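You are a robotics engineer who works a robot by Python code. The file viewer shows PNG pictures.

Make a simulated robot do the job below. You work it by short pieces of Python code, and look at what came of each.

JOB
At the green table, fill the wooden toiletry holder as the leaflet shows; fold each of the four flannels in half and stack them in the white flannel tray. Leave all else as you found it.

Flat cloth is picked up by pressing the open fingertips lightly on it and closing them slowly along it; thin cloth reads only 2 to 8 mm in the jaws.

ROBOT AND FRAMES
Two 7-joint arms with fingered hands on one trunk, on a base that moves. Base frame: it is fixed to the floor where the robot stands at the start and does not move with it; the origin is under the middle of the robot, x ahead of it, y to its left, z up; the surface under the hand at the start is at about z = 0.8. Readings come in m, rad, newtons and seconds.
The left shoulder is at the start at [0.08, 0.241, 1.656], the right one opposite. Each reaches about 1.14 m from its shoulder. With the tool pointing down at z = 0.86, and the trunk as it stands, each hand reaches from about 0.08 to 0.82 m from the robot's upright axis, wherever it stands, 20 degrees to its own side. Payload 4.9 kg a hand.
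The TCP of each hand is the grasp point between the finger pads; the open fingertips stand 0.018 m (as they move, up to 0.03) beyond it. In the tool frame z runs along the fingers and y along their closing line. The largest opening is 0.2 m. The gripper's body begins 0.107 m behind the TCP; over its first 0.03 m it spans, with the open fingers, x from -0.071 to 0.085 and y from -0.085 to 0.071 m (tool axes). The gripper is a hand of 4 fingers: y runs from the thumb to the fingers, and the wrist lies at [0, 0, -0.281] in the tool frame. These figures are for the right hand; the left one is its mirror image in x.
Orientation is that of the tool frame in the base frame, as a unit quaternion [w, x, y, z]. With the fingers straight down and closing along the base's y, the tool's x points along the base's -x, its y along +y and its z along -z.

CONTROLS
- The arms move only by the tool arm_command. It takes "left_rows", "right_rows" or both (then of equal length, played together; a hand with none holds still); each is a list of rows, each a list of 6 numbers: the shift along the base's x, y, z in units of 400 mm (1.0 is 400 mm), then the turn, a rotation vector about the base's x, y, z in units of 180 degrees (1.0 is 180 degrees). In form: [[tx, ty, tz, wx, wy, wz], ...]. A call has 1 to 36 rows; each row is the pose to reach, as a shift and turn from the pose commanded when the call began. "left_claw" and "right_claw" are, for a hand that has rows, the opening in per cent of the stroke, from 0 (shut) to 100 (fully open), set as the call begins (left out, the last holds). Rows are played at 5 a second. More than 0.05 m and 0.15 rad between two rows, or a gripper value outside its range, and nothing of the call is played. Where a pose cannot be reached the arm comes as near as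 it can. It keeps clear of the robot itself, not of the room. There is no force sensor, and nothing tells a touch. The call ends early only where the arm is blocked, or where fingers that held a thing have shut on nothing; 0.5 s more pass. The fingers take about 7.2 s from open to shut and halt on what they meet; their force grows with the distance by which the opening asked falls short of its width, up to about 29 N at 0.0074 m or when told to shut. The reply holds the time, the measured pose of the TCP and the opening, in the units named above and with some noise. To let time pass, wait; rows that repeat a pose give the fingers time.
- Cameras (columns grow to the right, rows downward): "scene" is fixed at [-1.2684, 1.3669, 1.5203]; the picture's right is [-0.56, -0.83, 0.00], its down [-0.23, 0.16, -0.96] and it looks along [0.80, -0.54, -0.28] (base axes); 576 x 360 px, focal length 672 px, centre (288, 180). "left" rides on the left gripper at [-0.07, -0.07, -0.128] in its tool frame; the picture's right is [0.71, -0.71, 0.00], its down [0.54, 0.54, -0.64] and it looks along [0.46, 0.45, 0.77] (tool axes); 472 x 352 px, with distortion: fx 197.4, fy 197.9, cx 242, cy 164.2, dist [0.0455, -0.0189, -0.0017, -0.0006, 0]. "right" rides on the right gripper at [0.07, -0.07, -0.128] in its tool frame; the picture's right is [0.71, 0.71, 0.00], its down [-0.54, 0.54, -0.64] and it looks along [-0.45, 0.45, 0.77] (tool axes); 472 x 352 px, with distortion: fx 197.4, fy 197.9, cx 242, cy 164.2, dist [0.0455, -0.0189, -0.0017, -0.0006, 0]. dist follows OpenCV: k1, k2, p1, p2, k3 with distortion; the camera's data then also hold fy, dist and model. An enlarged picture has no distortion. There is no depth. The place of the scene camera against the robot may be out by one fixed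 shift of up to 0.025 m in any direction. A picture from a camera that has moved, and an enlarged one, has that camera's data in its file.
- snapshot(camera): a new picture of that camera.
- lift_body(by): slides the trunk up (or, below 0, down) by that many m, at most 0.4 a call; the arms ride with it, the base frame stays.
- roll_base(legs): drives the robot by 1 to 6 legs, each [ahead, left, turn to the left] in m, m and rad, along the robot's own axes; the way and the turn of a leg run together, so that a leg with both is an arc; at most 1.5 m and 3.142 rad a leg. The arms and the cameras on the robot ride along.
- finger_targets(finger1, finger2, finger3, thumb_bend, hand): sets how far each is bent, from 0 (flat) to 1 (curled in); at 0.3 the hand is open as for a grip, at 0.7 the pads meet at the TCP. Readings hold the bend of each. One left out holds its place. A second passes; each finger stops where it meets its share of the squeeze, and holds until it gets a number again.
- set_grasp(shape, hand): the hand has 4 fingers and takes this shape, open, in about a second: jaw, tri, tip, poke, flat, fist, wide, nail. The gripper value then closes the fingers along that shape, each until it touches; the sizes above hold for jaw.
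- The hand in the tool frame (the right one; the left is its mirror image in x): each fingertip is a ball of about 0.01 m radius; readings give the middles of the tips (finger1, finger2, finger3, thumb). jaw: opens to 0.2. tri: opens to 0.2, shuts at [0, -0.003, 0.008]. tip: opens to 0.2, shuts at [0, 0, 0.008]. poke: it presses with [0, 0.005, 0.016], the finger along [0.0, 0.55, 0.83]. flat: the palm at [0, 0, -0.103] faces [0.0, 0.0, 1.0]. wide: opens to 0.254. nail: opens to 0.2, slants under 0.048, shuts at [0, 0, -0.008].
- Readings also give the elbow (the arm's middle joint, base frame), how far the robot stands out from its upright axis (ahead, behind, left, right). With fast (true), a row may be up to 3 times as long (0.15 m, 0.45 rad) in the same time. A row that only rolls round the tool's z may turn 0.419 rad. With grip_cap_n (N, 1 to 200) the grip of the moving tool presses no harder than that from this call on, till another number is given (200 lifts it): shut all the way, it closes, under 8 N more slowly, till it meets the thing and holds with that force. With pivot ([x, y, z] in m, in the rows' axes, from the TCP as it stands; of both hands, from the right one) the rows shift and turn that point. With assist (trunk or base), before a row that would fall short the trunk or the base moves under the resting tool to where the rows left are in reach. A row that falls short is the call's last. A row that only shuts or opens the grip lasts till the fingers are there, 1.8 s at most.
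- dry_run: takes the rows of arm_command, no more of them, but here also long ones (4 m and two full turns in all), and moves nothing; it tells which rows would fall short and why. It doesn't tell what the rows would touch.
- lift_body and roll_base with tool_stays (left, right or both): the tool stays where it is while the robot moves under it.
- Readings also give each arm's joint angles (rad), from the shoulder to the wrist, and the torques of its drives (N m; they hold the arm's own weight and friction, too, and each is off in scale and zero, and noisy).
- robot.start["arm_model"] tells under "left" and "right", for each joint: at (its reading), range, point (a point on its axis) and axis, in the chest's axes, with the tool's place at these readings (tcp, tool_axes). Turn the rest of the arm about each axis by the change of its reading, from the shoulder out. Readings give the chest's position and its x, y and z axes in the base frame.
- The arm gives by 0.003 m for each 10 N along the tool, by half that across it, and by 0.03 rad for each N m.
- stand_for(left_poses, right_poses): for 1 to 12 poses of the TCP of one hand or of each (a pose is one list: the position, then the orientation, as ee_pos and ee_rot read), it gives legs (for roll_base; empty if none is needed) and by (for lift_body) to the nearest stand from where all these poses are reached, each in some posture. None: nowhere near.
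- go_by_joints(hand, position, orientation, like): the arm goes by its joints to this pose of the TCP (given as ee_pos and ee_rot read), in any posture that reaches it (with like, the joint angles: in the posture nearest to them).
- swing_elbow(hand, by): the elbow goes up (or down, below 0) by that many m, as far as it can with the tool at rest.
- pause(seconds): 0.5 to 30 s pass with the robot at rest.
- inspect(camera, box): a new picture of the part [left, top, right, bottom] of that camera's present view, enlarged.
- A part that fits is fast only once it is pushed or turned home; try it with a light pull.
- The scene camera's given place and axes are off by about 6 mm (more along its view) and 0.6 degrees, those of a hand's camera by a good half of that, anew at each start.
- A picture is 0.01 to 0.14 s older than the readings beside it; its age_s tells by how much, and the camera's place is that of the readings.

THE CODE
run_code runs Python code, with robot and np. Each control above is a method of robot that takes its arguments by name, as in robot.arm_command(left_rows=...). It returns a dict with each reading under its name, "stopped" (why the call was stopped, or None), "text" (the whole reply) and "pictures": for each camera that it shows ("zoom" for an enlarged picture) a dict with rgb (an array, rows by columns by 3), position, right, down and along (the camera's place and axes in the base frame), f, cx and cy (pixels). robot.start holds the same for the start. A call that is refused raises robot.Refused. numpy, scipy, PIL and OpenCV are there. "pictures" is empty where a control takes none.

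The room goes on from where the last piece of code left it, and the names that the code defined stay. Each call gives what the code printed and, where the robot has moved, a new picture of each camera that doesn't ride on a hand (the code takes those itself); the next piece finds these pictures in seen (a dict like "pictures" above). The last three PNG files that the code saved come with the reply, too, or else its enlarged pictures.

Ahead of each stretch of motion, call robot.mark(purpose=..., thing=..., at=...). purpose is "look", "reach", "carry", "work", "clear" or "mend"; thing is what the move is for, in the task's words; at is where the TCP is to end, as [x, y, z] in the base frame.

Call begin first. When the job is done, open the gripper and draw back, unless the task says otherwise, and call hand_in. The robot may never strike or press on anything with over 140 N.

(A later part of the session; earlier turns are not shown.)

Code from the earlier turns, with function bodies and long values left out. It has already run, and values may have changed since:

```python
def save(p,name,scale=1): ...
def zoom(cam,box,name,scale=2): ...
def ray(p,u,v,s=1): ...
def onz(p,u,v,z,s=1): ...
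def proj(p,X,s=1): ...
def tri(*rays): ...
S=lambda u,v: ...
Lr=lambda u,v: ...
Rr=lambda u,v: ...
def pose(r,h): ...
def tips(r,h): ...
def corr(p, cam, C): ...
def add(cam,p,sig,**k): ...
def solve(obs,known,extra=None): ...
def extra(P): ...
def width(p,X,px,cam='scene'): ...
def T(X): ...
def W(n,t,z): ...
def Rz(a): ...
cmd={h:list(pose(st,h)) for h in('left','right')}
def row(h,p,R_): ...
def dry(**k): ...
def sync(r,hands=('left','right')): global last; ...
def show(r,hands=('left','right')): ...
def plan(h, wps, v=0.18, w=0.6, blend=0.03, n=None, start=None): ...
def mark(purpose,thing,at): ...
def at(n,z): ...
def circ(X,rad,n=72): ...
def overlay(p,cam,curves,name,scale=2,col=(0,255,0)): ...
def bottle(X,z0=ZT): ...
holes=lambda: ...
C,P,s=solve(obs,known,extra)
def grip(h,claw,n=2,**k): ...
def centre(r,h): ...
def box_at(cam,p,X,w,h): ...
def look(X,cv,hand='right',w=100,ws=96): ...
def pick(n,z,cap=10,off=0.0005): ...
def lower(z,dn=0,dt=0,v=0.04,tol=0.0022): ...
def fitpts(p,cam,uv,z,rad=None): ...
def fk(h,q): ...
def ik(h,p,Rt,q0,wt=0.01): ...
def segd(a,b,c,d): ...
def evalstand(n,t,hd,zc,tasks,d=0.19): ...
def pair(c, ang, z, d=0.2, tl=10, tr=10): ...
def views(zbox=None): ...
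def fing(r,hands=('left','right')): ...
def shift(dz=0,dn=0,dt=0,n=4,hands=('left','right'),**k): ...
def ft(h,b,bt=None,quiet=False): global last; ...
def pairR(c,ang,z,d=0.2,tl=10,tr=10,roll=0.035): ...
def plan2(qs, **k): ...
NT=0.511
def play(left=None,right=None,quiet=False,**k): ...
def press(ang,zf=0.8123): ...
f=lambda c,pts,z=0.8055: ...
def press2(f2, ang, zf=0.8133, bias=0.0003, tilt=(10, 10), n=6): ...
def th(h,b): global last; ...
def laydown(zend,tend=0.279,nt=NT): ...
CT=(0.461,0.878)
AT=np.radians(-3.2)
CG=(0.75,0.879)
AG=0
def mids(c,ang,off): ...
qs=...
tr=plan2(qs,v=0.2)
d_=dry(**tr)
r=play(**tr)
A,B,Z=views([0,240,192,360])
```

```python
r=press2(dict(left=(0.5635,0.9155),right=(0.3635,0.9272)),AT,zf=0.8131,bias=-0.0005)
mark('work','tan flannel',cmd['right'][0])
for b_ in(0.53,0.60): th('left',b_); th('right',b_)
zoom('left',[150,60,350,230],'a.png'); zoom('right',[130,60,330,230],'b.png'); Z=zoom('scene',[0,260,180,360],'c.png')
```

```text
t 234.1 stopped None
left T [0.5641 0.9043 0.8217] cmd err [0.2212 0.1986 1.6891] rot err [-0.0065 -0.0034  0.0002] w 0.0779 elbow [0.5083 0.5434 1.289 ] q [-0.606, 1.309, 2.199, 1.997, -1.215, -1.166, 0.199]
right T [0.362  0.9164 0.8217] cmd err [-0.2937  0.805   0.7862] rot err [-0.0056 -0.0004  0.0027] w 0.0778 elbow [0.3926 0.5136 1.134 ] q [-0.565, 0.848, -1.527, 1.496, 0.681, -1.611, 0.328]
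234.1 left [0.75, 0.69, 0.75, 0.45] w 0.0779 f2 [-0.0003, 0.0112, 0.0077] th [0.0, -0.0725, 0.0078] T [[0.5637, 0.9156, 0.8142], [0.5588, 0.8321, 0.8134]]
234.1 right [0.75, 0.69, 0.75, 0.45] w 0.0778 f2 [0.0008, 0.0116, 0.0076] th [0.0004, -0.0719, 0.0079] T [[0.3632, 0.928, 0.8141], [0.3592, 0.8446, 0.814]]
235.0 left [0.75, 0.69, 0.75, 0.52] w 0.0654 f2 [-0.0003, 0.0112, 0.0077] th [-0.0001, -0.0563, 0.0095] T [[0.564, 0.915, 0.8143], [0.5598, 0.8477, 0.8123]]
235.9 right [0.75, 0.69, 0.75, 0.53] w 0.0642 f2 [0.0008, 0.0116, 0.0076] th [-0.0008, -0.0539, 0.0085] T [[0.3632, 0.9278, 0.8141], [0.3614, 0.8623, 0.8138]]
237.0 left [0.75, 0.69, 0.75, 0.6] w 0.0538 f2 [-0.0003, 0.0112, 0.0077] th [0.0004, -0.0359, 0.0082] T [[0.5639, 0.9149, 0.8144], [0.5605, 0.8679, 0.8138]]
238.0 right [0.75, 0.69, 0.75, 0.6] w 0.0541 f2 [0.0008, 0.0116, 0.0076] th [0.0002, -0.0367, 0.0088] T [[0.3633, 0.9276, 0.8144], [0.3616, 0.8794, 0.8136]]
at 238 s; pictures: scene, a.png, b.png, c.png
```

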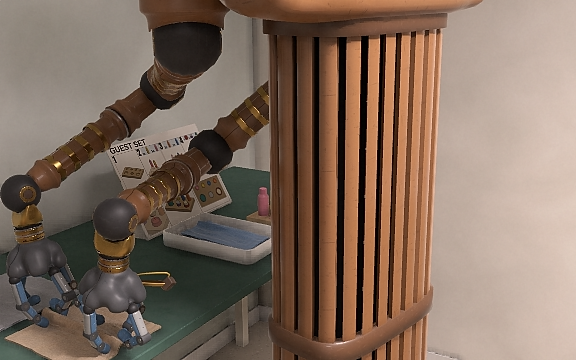

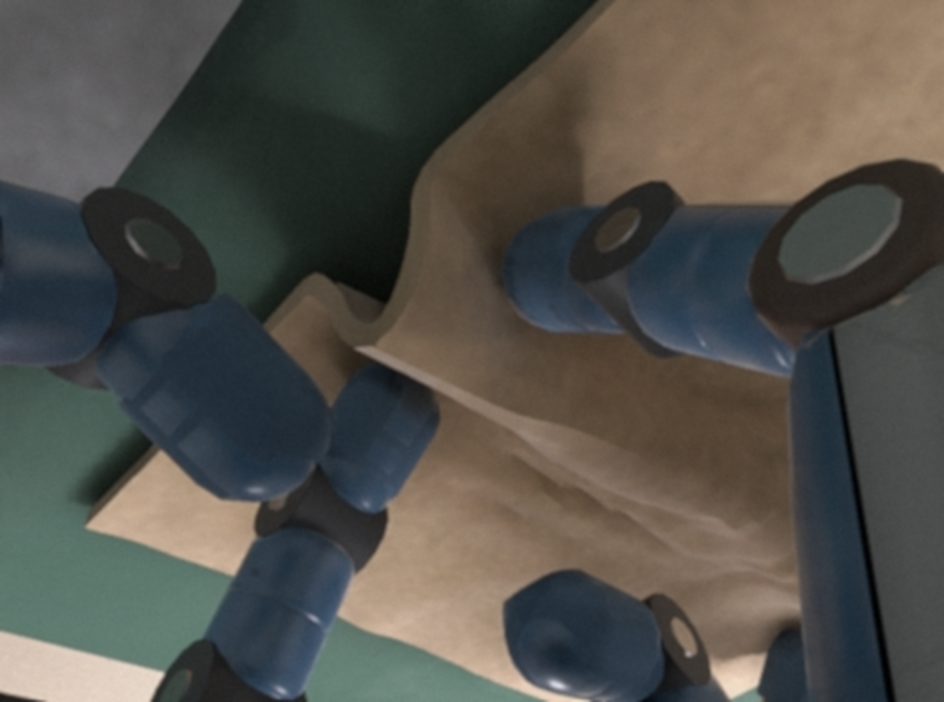

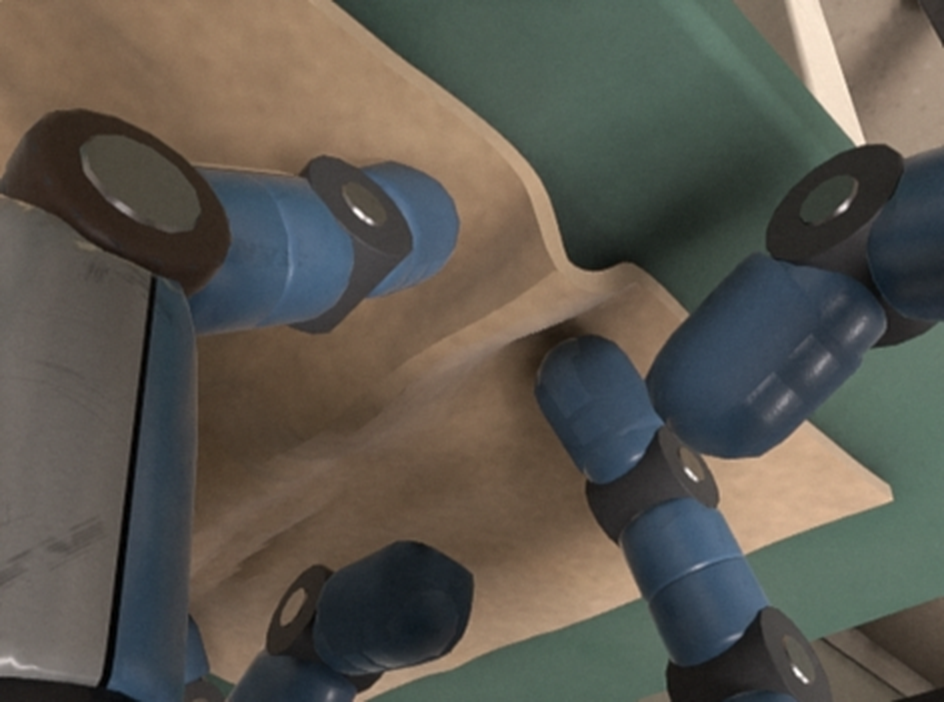

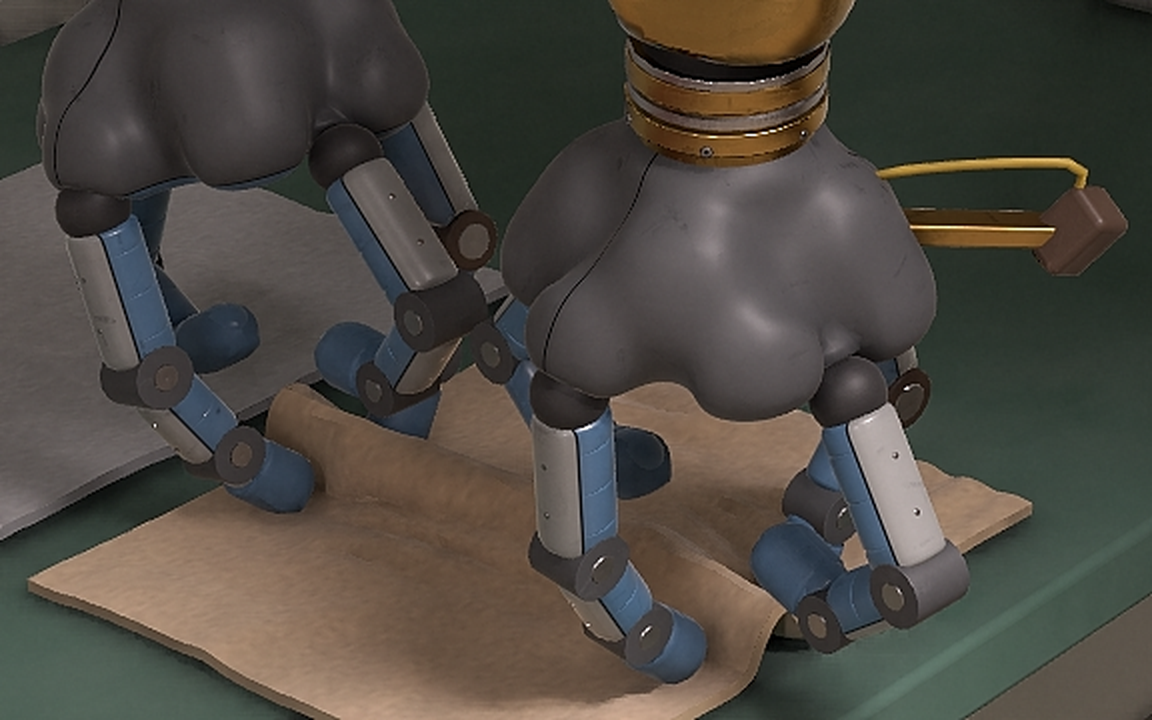

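```python
th('left',0.66); th('right',0.66); ft('left',0.73,0.73); r=ft('right',0.73,0.73)
for h in cmd:
    tp=np.array(r[h+'_fingertips']); g=np.linalg.norm(tp[1]-tp[3]); print(h,g); assert 0.0195<g<0.03
mark('carry','tan flannel',pairR((NT,0.275),0,0.842)['right'][0])
c=mids(CT,AT,0.032)
qs=[pairR(c,AT,0.945,0.2,10,10),pairR((0.50,0.7),0,0.955,0.2,10,10),pairR((NT,0.49),0,0.955,0.2,10,10)]
tr=plan2(qs,v=0.13); d_=dry(**tr); assert d_.startswith('every'),d_
r=play(**tr); fing(r)
A,B,Z=views([130,175,274,275])
```

```text
238.9 left [0.75, 0.69, 0.75, 0.68] w 0.0464 f2 [-0.0003, 0.0112, 0.0077] th [0.0, -0.0201, 0.0083] T [[0.564, 0.9145, 0.8138], [0.5618, 0.8833, 0.8131]]
239.9 right [0.75, 0.7, 0.75, 0.68] w 0.0458 f2 [0.0008, 0.0116, 0.0076] th [0.0009, -0.0187, 0.007] T [[0.3638, 0.9275, 0.8143], [0.362, 0.8973, 0.815]]
241.0 left [0.75, 0.69, 0.75, 0.7] w 0.0446 f2 [-0.0006, 0.0121, 0.0078] th [-0.0009, -0.0123, 0.0081] T [[0.5644, 0.9146, 0.8141], [0.5633, 0.8902, 0.8136]]
241.9 right [0.75, 0.69, 0.75, 0.7] w 0.0442 f2 [-0.0004, 0.0121, 0.0079] th [-0.0003, -0.0113, 0.0078] T [[0.3653, 0.9273, 0.8147], [0.3639, 0.9039, 0.8148]]
left 0.024403688245836937
right 0.0234004273465251
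t 247.8 stopped None
left T [0.6127 0.4899 0.9629] cmd err [ 0.2655 -0.0505  0.0215] rot err [-0.0026 -0.0023  0.0018] w 0.0445 elbow [0.3027 0.393  1.438 ] q [-1.194, 1.635, 2.061, 1.773, -1.628, -1.229, 1.246]
right T [0.4102 0.4903 0.9629] cmd err [0.57   0.342  0.0215] rot err [-0.0044 -0.0019 -0.0031] w 0.044 elbow [0.3987 0.0726 1.261 ] q [0.632, 1.23, -2.059, 2.506, 0.801, -1.581, 0.19]
247.8 left [0.75, 0.69, 0.75, 0.7] w 0.0445 f2 [-0.0006, 0.0121, 0.0078] th [-0.0001, -0.0115, 0.0084] T [[0.6119, 0.5023, 0.9555], [0.6113, 0.4787, 0.9542]]
247.8 right [0.75, 0.69, 0.75, 0.7] w 0.044 f2 [-0.0004, 0.0121, 0.0079] th [0.0, -0.0098, 0.0086] T [[0.412, 0.5027, 0.9556], [0.4116, 0.4808, 0.9541]]
at 248 s; pictures: scene, a.png, b.png, c.png
```

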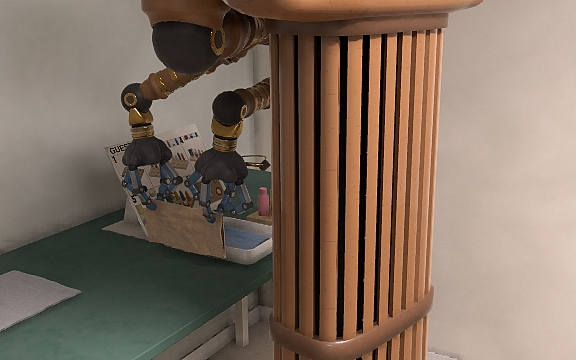

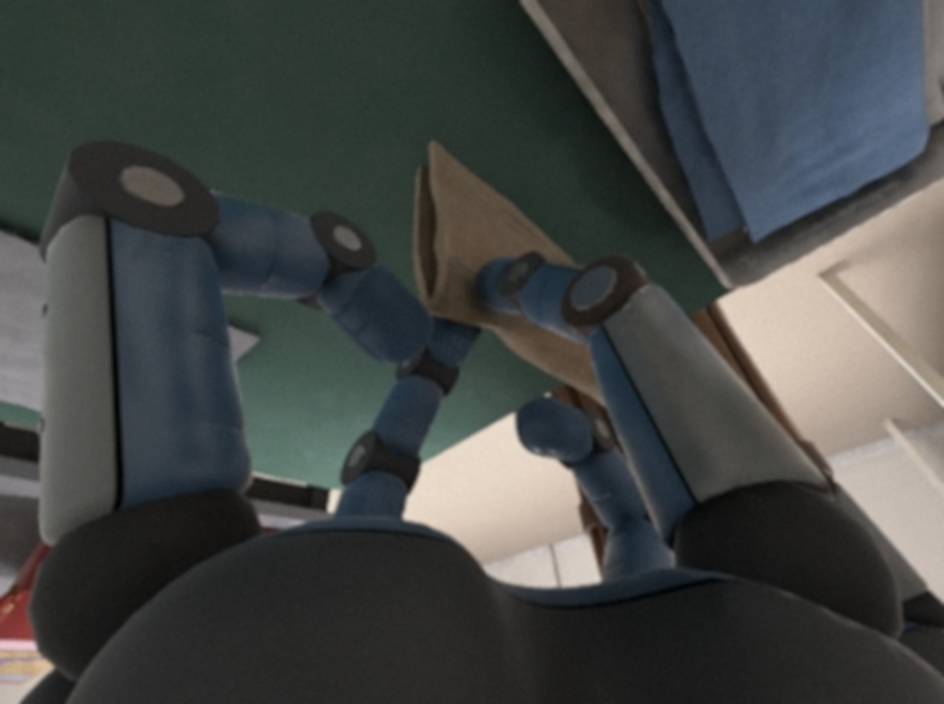

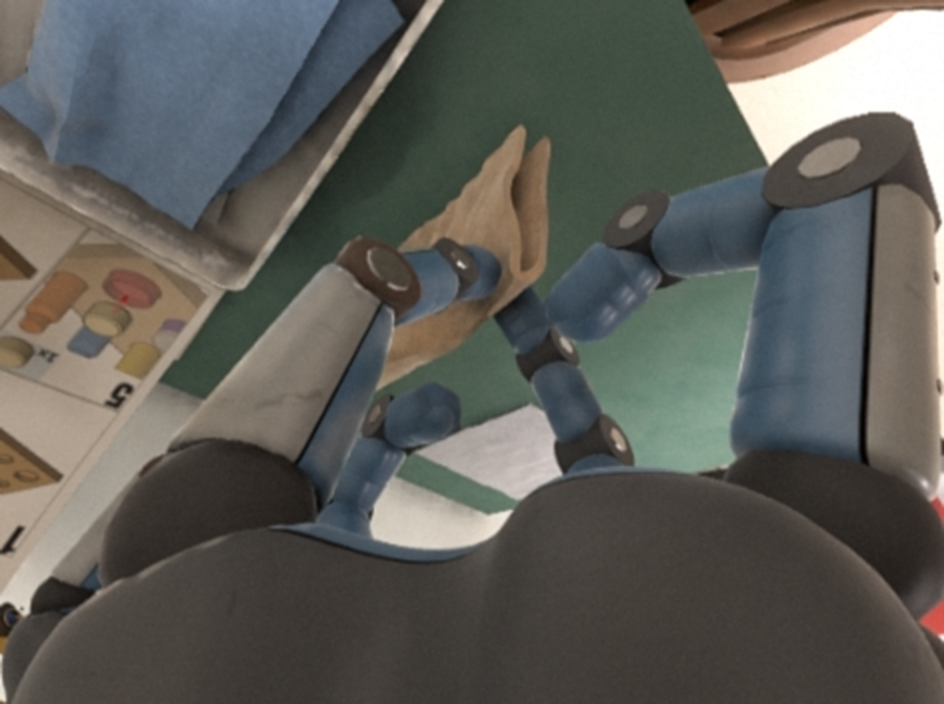

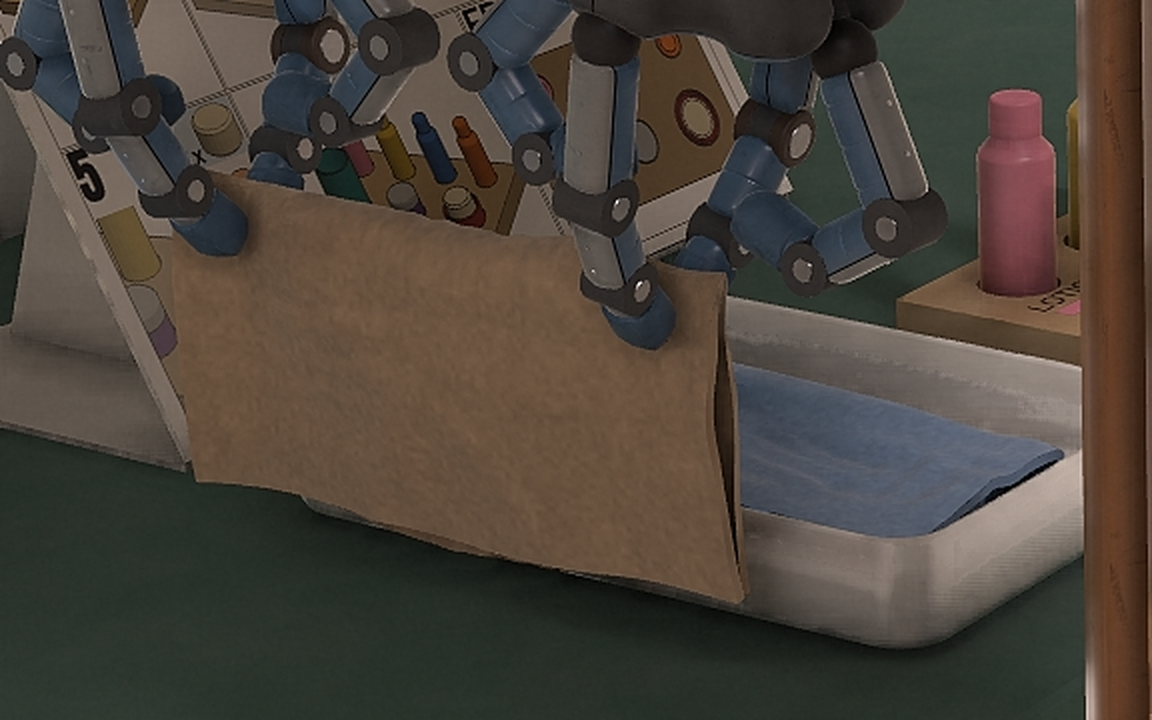

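```python
def laydown(zend,tend=0.279,nt=NT,zmid=0.898):
    lay=[pairR((nt,0.41),0,0.932,0.2,10,10),pairR((nt,0.325),0,zmid,0.2,10,10),pairR((nt,tend),0,zend,0.2,10,10)]
    tr=plan2(lay,v=0.08); d_=dry(**tr); assert d_.startswith('every'),d_
    r=play(**tr); fing(r); return r
r=laydown(0.843,0.281,0.513)
A,B,Z=views([155,200,275,275])
```

```text
t 251.9 stopped None
left T [0.615  0.2811 0.8509] cmd err [0.5719 0.087  0.0215] rot err [-0.003  -0.0004  0.0017] w 0.0443 elbow [0.3267 0.4095 1.337 ] q [-1.134, 1.41, 2.098, 1.063, -1.67, -1.208, 1.831]
right T [0.4117 0.2814 0.8507] cmd err [ 0.0737  0.4048 -0.1785] rot err [ 0.001   0.0013 -0.0025] w 0.044 elbow [ 0.2234 -0.062   1.328 ] q [1.126, 1.414, -2.421, 2.351, 0.616, -1.065, -0.213]
251.9 left [0.75, 0.69, 0.75, 0.7] w 0.0443 f2 [-0.0006, 0.0121, 0.0078] th [-0.0001, -0.0115, 0.0084] T [[0.6142, 0.2934, 0.8435], [0.6136, 0.2699, 0.8422]]
251.9 right [0.75, 0.69, 0.75, 0.7] w 0.044 f2 [-0.0004, 0.0121, 0.0079] th [0.0004, -0.0103, 0.0077] T [[0.4135, 0.2938, 0.8434], [0.4126, 0.2714, 0.8427]]
at 253 s; pictures: scene, a.png, b.png, c.png
```

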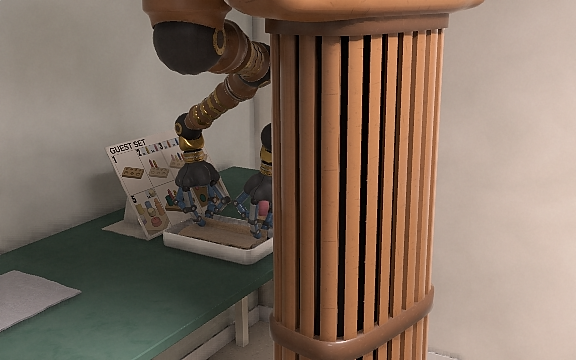

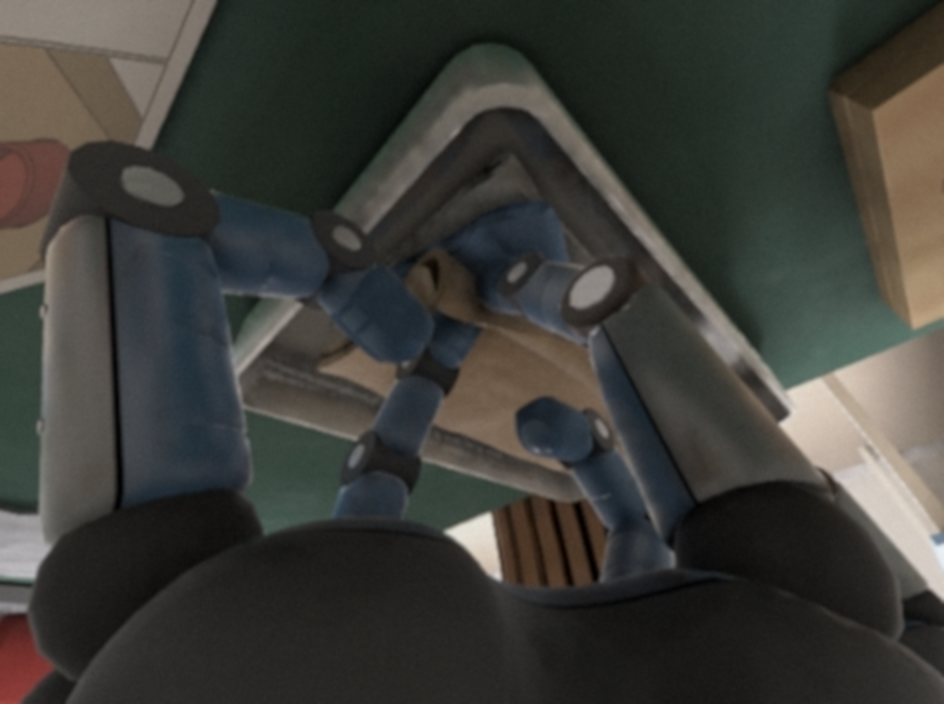

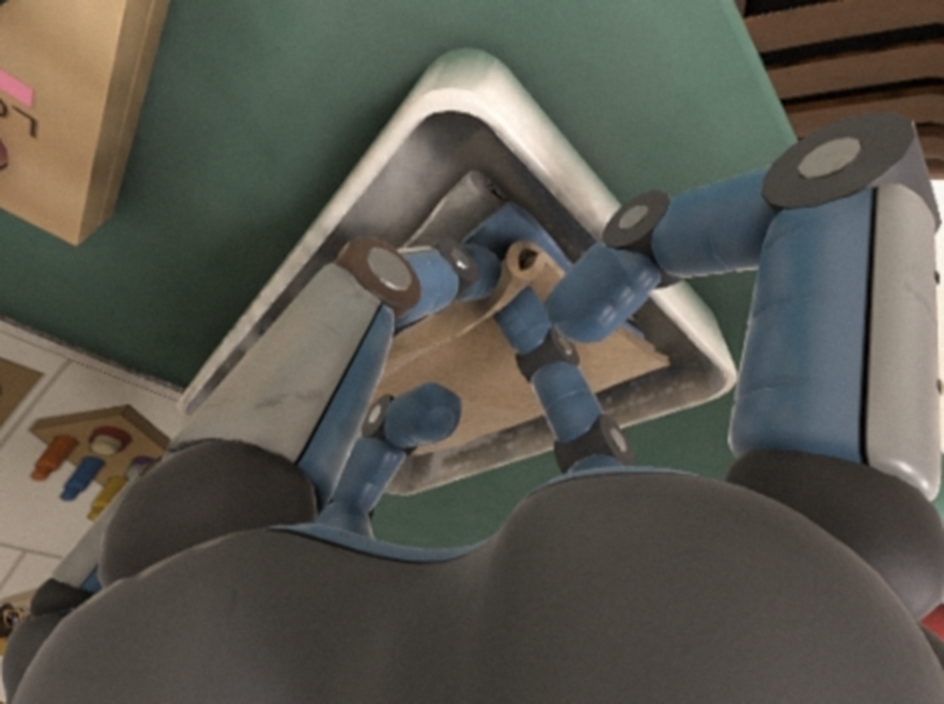

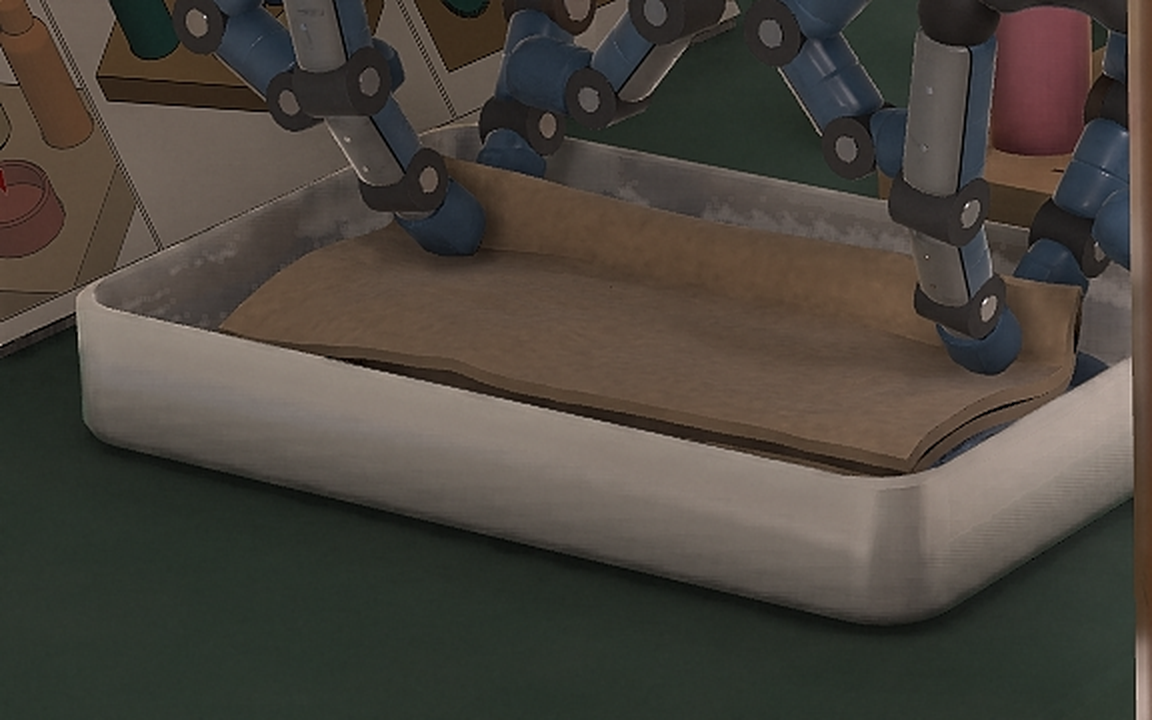

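```python
mark('clear','tan flannel',cmd['right'][0]+[0,0,0.08])
r=ft('right',0.69,0.595); r=ft('left',0.69,0.595)
r=play(**plan2([pairR((0.513,0.277),0,0.872,0.2,10,10),pairR((NT,0.31),0,0.925,0.2,10,10)],v=0.14))
A,B,Z=views([155,200,275,275])
```

```text
254.4 right [0.75, 0.69, 0.75, 0.59] w 0.0526 f2 [-0.0012, 0.0124, 0.0081] th [0.0004, -0.0366, 0.007] T [[0.4143, 0.294, 0.8435], [0.4124, 0.245, 0.8426]]
255.7 left [0.75, 0.69, 0.75, 0.59] w 0.0522 f2 [-0.0006, 0.0121, 0.0078] th [0.0002, -0.0342, 0.0079] T [[0.6143, 0.2933, 0.8436], [0.6136, 0.247, 0.8422]]
t 257.3 stopped None
left T [0.6127 0.3097 0.933 ] cmd err [ 0.3001 -0.3113  0.1215] rot err [-0.0026 -0.0023  0.0018] w 0.0517 elbow [0.2969 0.3923 1.399 ] q [-1.208, 1.545, 2.061, 1.309, -1.686, -1.262, 1.7]
right T [0.4095 0.3103 0.9324] cmd err [-0.074   0.2797 -0.4785] rot err [-0.0005 -0.0011 -0.0027] w 0.0515 elbow [ 0.2453 -0.062   1.368 ] q [1.086, 1.492, -2.286, 2.512, 0.738, -1.182, -0.14]
at 257 s; pictures: scene, a.png, b.png, c.png
```

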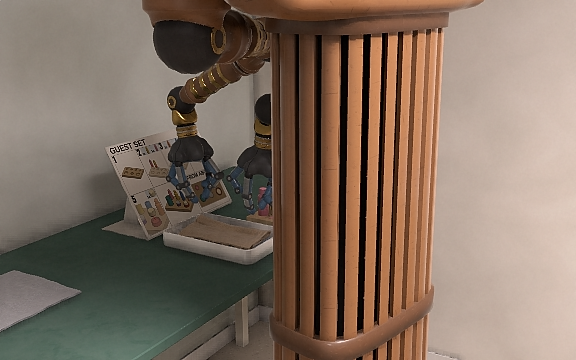

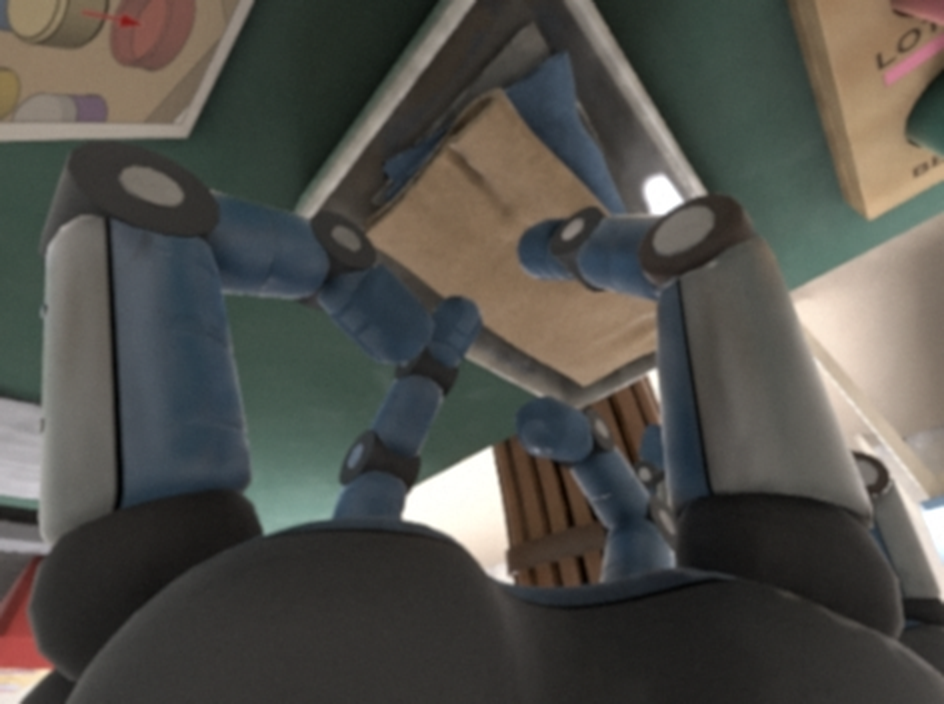

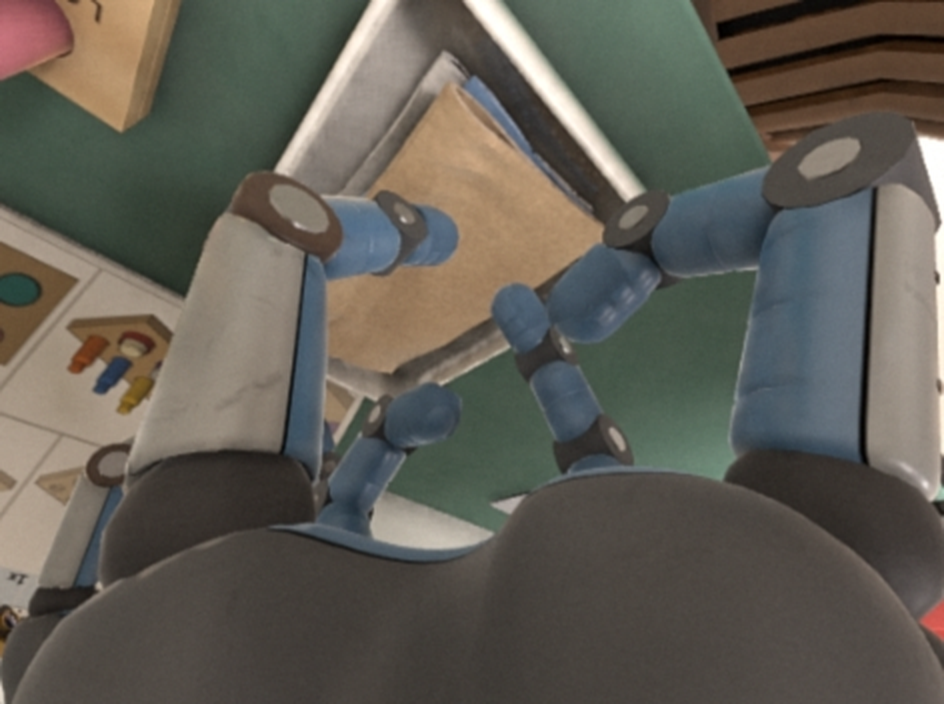

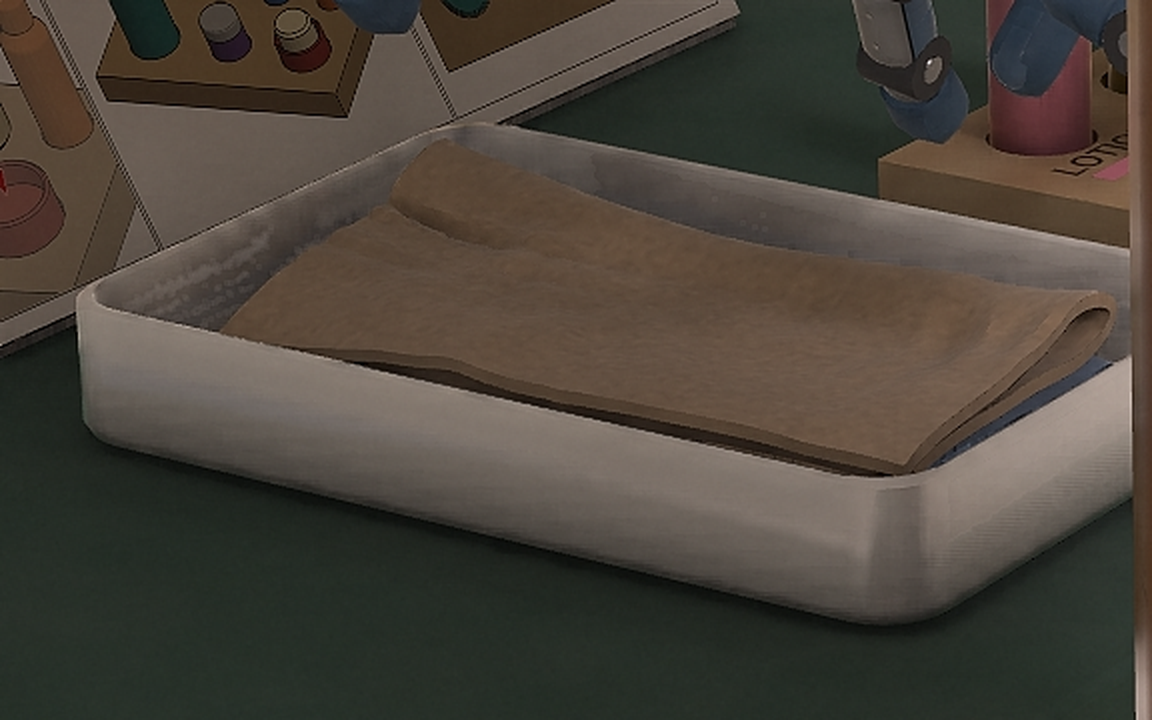

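```python
cA,cB,cZ=corr(A,'left',C),corr(B,'right',C),corr(Z,'scene',C)
for n,rs in dict(farfold=[ray(cZ,440,141,2),ray(cA,498,90,2)],farcrease=[ray(cZ,392,203,2),ray(cA,448,141,2)],nearfold=[ray(cZ,1100,295,2),ray(cB,452,86,2)],hemfar=[ray(cZ,222,331,2),ray(cA,368,226,2)],hemnear=[ray(cZ,905,460,2),ray(cA,583,385,2)]).items():
    X,e=tri(*rs); print(n,T(X),e)
zoom('left',[170,0,340,130],'a.png'); zoom('right',[160,0,340,135],'b.png')
```

```text
farfold [0.6421 0.2601 0.8535] [0.0005 0.0005]
farcrease [0.6388 0.2923 0.8429] [0.0014 0.0014]
nearfold [0.3949 0.2562 0.8455] [0.0022 0.0022]
hemfar [0.638 0.371 0.826] [0.002 0.002]
hemnear [0.3866 0.3774 0.8364] [0.0012 0.0012]
at 257 s; pictures: a.png, b.png
```

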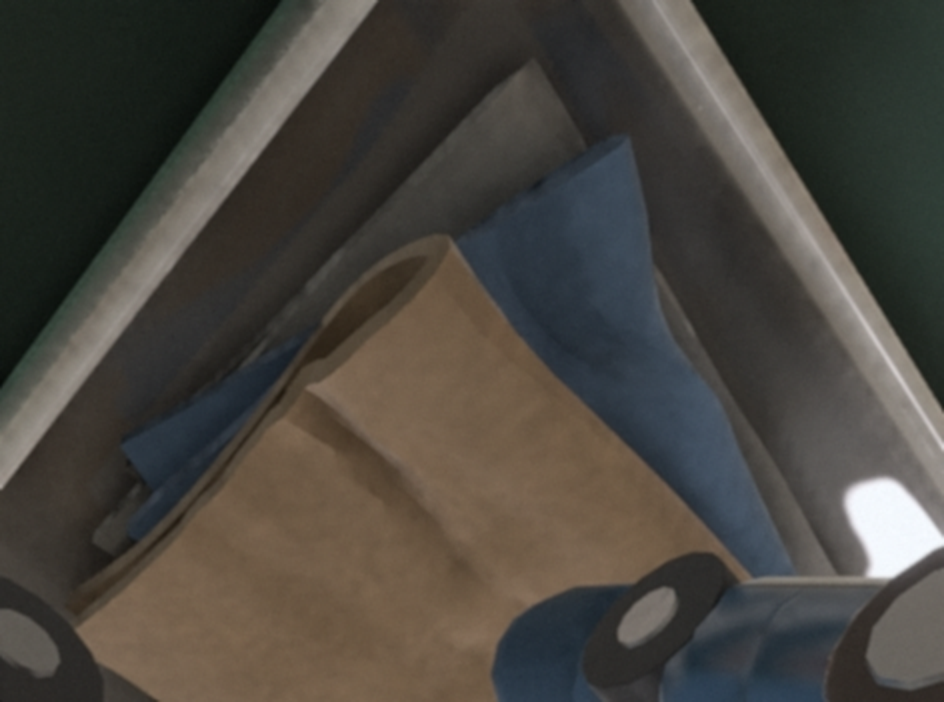

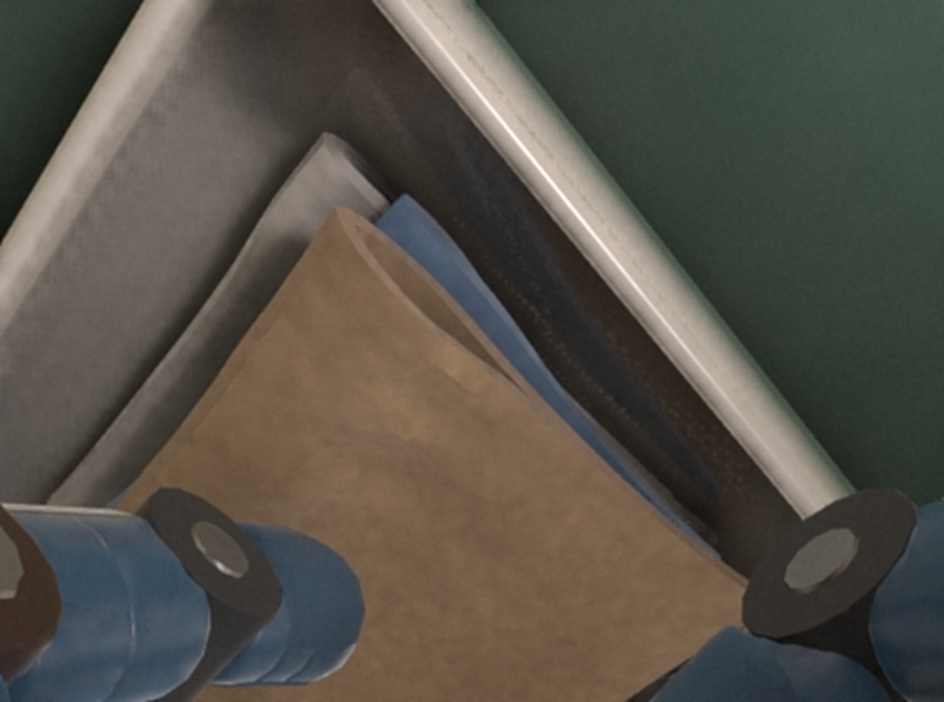

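```python
CG=(0.751,0.8785); AG=0
mark('reach','grey flannel',pairR(mids(CG,AG,0.032),AG,0.813)['right'][0])
th('right',0.45); th('left',0.45)
qs=[pairR((0.55,0.54),0,0.915,0.2,10,10,0),pairR(mids(CG,AG,0.022),AG,0.875,0.2,10,10,0),pairR(mids(CG,AG,0.032),AG,0.84,0.2,10,10,0)]
tr=plan2(qs,v=0.2); d_=dry(**tr); assert d_.startswith('every'),d_
r=play(**tr); fing(r)
A,B,Z=views([0,225,160,335])
```

```text
258.2 right [0.75, 0.69, 0.75, 0.46] w 0.0758 f2 [-0.0005, 0.0118, 0.0071] th [0.0007, -0.0699, 0.0076] T [[0.4115, 0.3222, 0.9263], [0.4102, 0.2406, 0.9228]]
259.2 left [0.75, 0.69, 0.75, 0.46] w 0.0762 f2 [-0.0006, 0.0121, 0.0078] th [0.0, -0.0697, 0.008] T [[0.6119, 0.3223, 0.9251], [0.6115, 0.2406, 0.9224]]
t 264.2 stopped None
left T [0.8533 0.9104 0.848 ] cmd err [ 0.9297 -0.1494  0.1215] rot err [-0.0035  0.0008 -0.0015] w 0.0774 elbow [0.5971 0.6832 1.307 ] q [-0.227, 1.326, 1.944, 1.127, -1.618, -1.262, 0.855]
right T [0.6497 0.9108 0.8484] cmd err [0.0673 0.3339 0.5215] rot err [-0.0018  0.0041  0.0002] w 0.0771 elbow [0.4603 0.5345 1.243 ] q [-0.555, 1.14, -1.562, 0.929, 1.035, -1.283, -0.202]
264.2 left [0.75, 0.69, 0.75, 0.45] w 0.0774 f2 [-0.0006, 0.0121, 0.0078] th [0.0, -0.0721, 0.0081] T [[0.8526, 0.9224, 0.8402], [0.8518, 0.8382, 0.8402]]
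264.2 right [0.75, 0.69, 0.75, 0.45] w 0.0771 f2 [-0.0005, 0.0118, 0.0071] th [-0.0002, -0.0713, 0.0086] T [[0.6514, 0.9226, 0.8415], [0.6513, 0.8395, 0.84]]
at 264 s; pictures: scene, a.png, b.png, c.png
```

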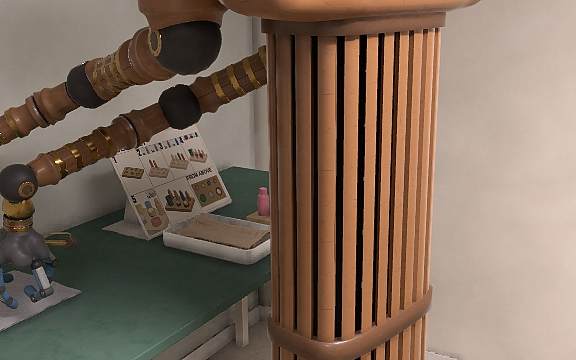

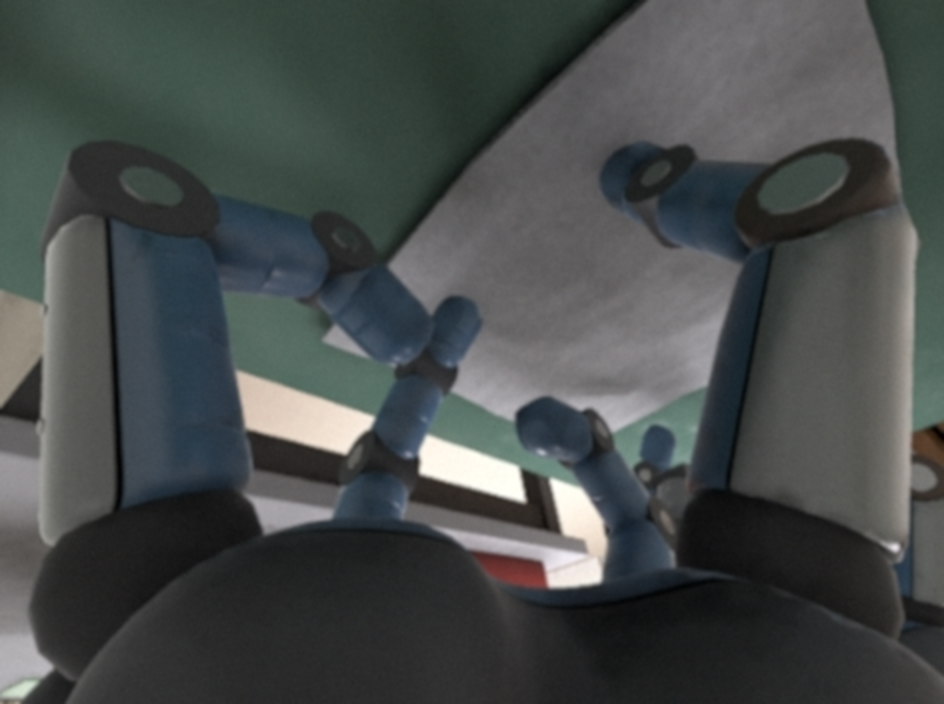

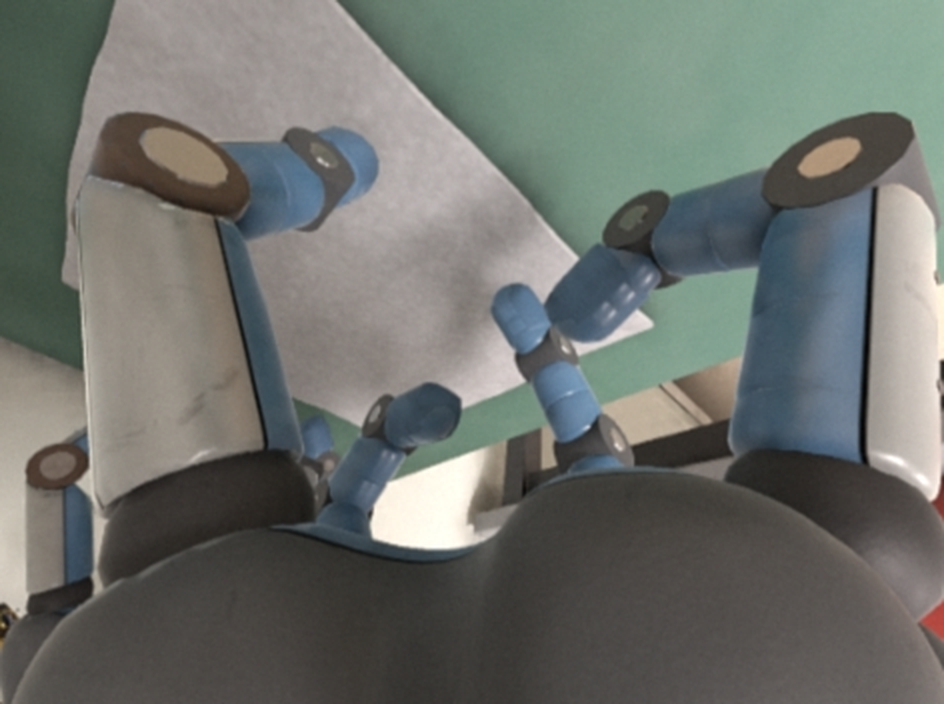

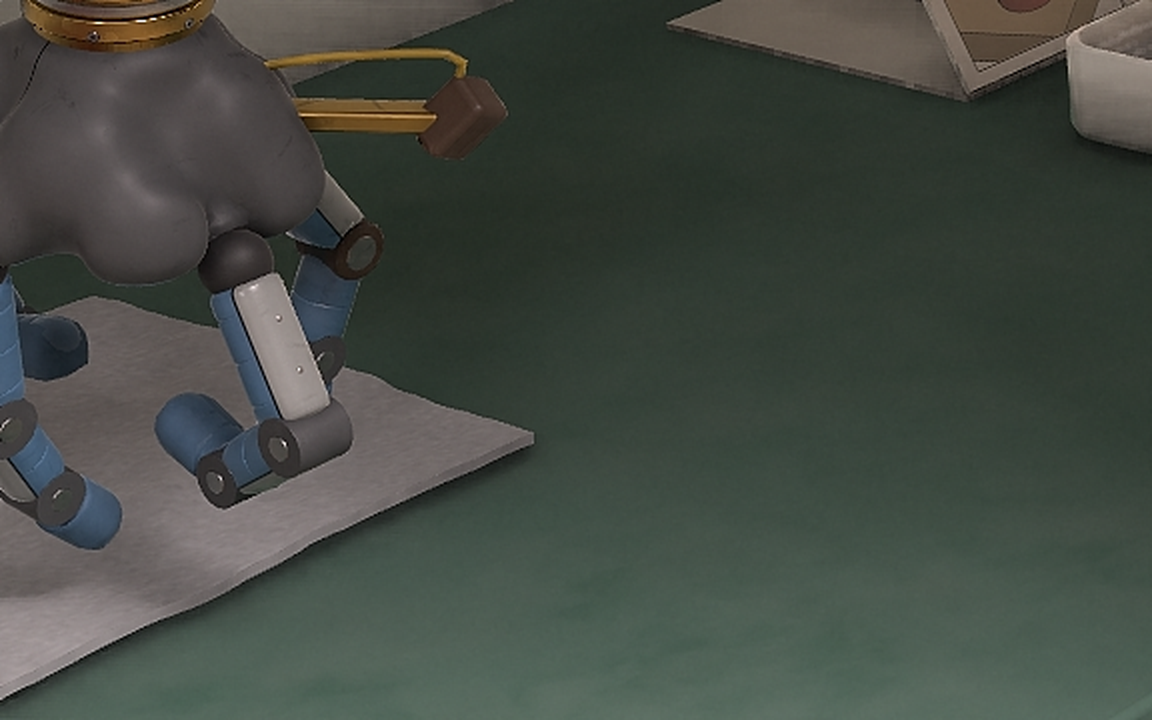

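```python
r=press2(dict(left=(0.8515,0.9222),right=(0.6515,0.9222)),AG,zf=0.8131,bias=-0.0005)
mark('work','grey flannel',cmd['right'][0])
for b_ in(0.53,0.60): th('left',b_); th('right',b_)
zoom('left',[150,60,350,230],'a.png'); zoom('right',[130,60,330,230],'b.png')
```

```text
t 265.7 stopped None
left T [0.8529 0.9101 0.8221] cmd err [0.6167 0.039  1.1303] rot err [-0.0049 -0.0002 -0.0017] w 0.0774 elbow [0.5949 0.693  1.289 ] q [-0.209, 1.283, 1.943, 1.07, -1.599, -1.243, 0.881]
right T [0.6496 0.9116 0.8213] cmd err [-0.1712  1.1503  1.4206] rot err [ 0.0049  0.0021 -0.0004] w 0.0771 elbow [0.4477 0.5479 1.232 ] q [-0.595, 1.112, -1.553, 0.843, 1.023, -1.243, -0.23]
265.7 left [0.75, 0.69, 0.75, 0.45] w 0.0774 f2 [-0.0006, 0.0121, 0.0078] th [0.0, -0.0721, 0.0081] T [[0.8521, 0.9222, 0.8143], [0.8513, 0.838, 0.8142]]
265.7 right [0.75, 0.7, 0.75, 0.45] w 0.0771 f2 [-0.0008, 0.0114, 0.0073] th [-0.0002, -0.0713, 0.0086] T [[0.6517, 0.923, 0.8142], [0.6513, 0.8403, 0.8134]]
266.6 left [0.75, 0.69, 0.75, 0.53] w 0.0638 f2 [-0.0006, 0.0121, 0.0078] th [-0.0004, -0.0536, 0.0081] T [[0.8522, 0.9219, 0.8143], [0.8519, 0.8562, 0.8142]]
267.5 right [0.75, 0.7, 0.75, 0.52] w 0.0645 f2 [-0.0008, 0.0114, 0.0073] th [0.0, -0.054, 0.0081] T [[0.6517, 0.9226, 0.8142], [0.651, 0.8572, 0.8139]]
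268.4 left [0.75, 0.69, 0.75, 0.6] w 0.0541 f2 [0.0001, 0.0131, 0.0077] th [0.0003, -0.0366, 0.0091] T [[0.8516, 0.9222, 0.8149], [0.851, 0.8725, 0.8138]]
269.7 right [0.75, 0.7, 0.75, 0.6] w 0.0522 f2 [-0.0008, 0.0114, 0.0073] th [0.0005, -0.0339, 0.0087] T [[0.6518, 0.9228, 0.8142], [0.6508, 0.8775, 0.8132]]
at 270 s; pictures: scene, a.png, b.png
```

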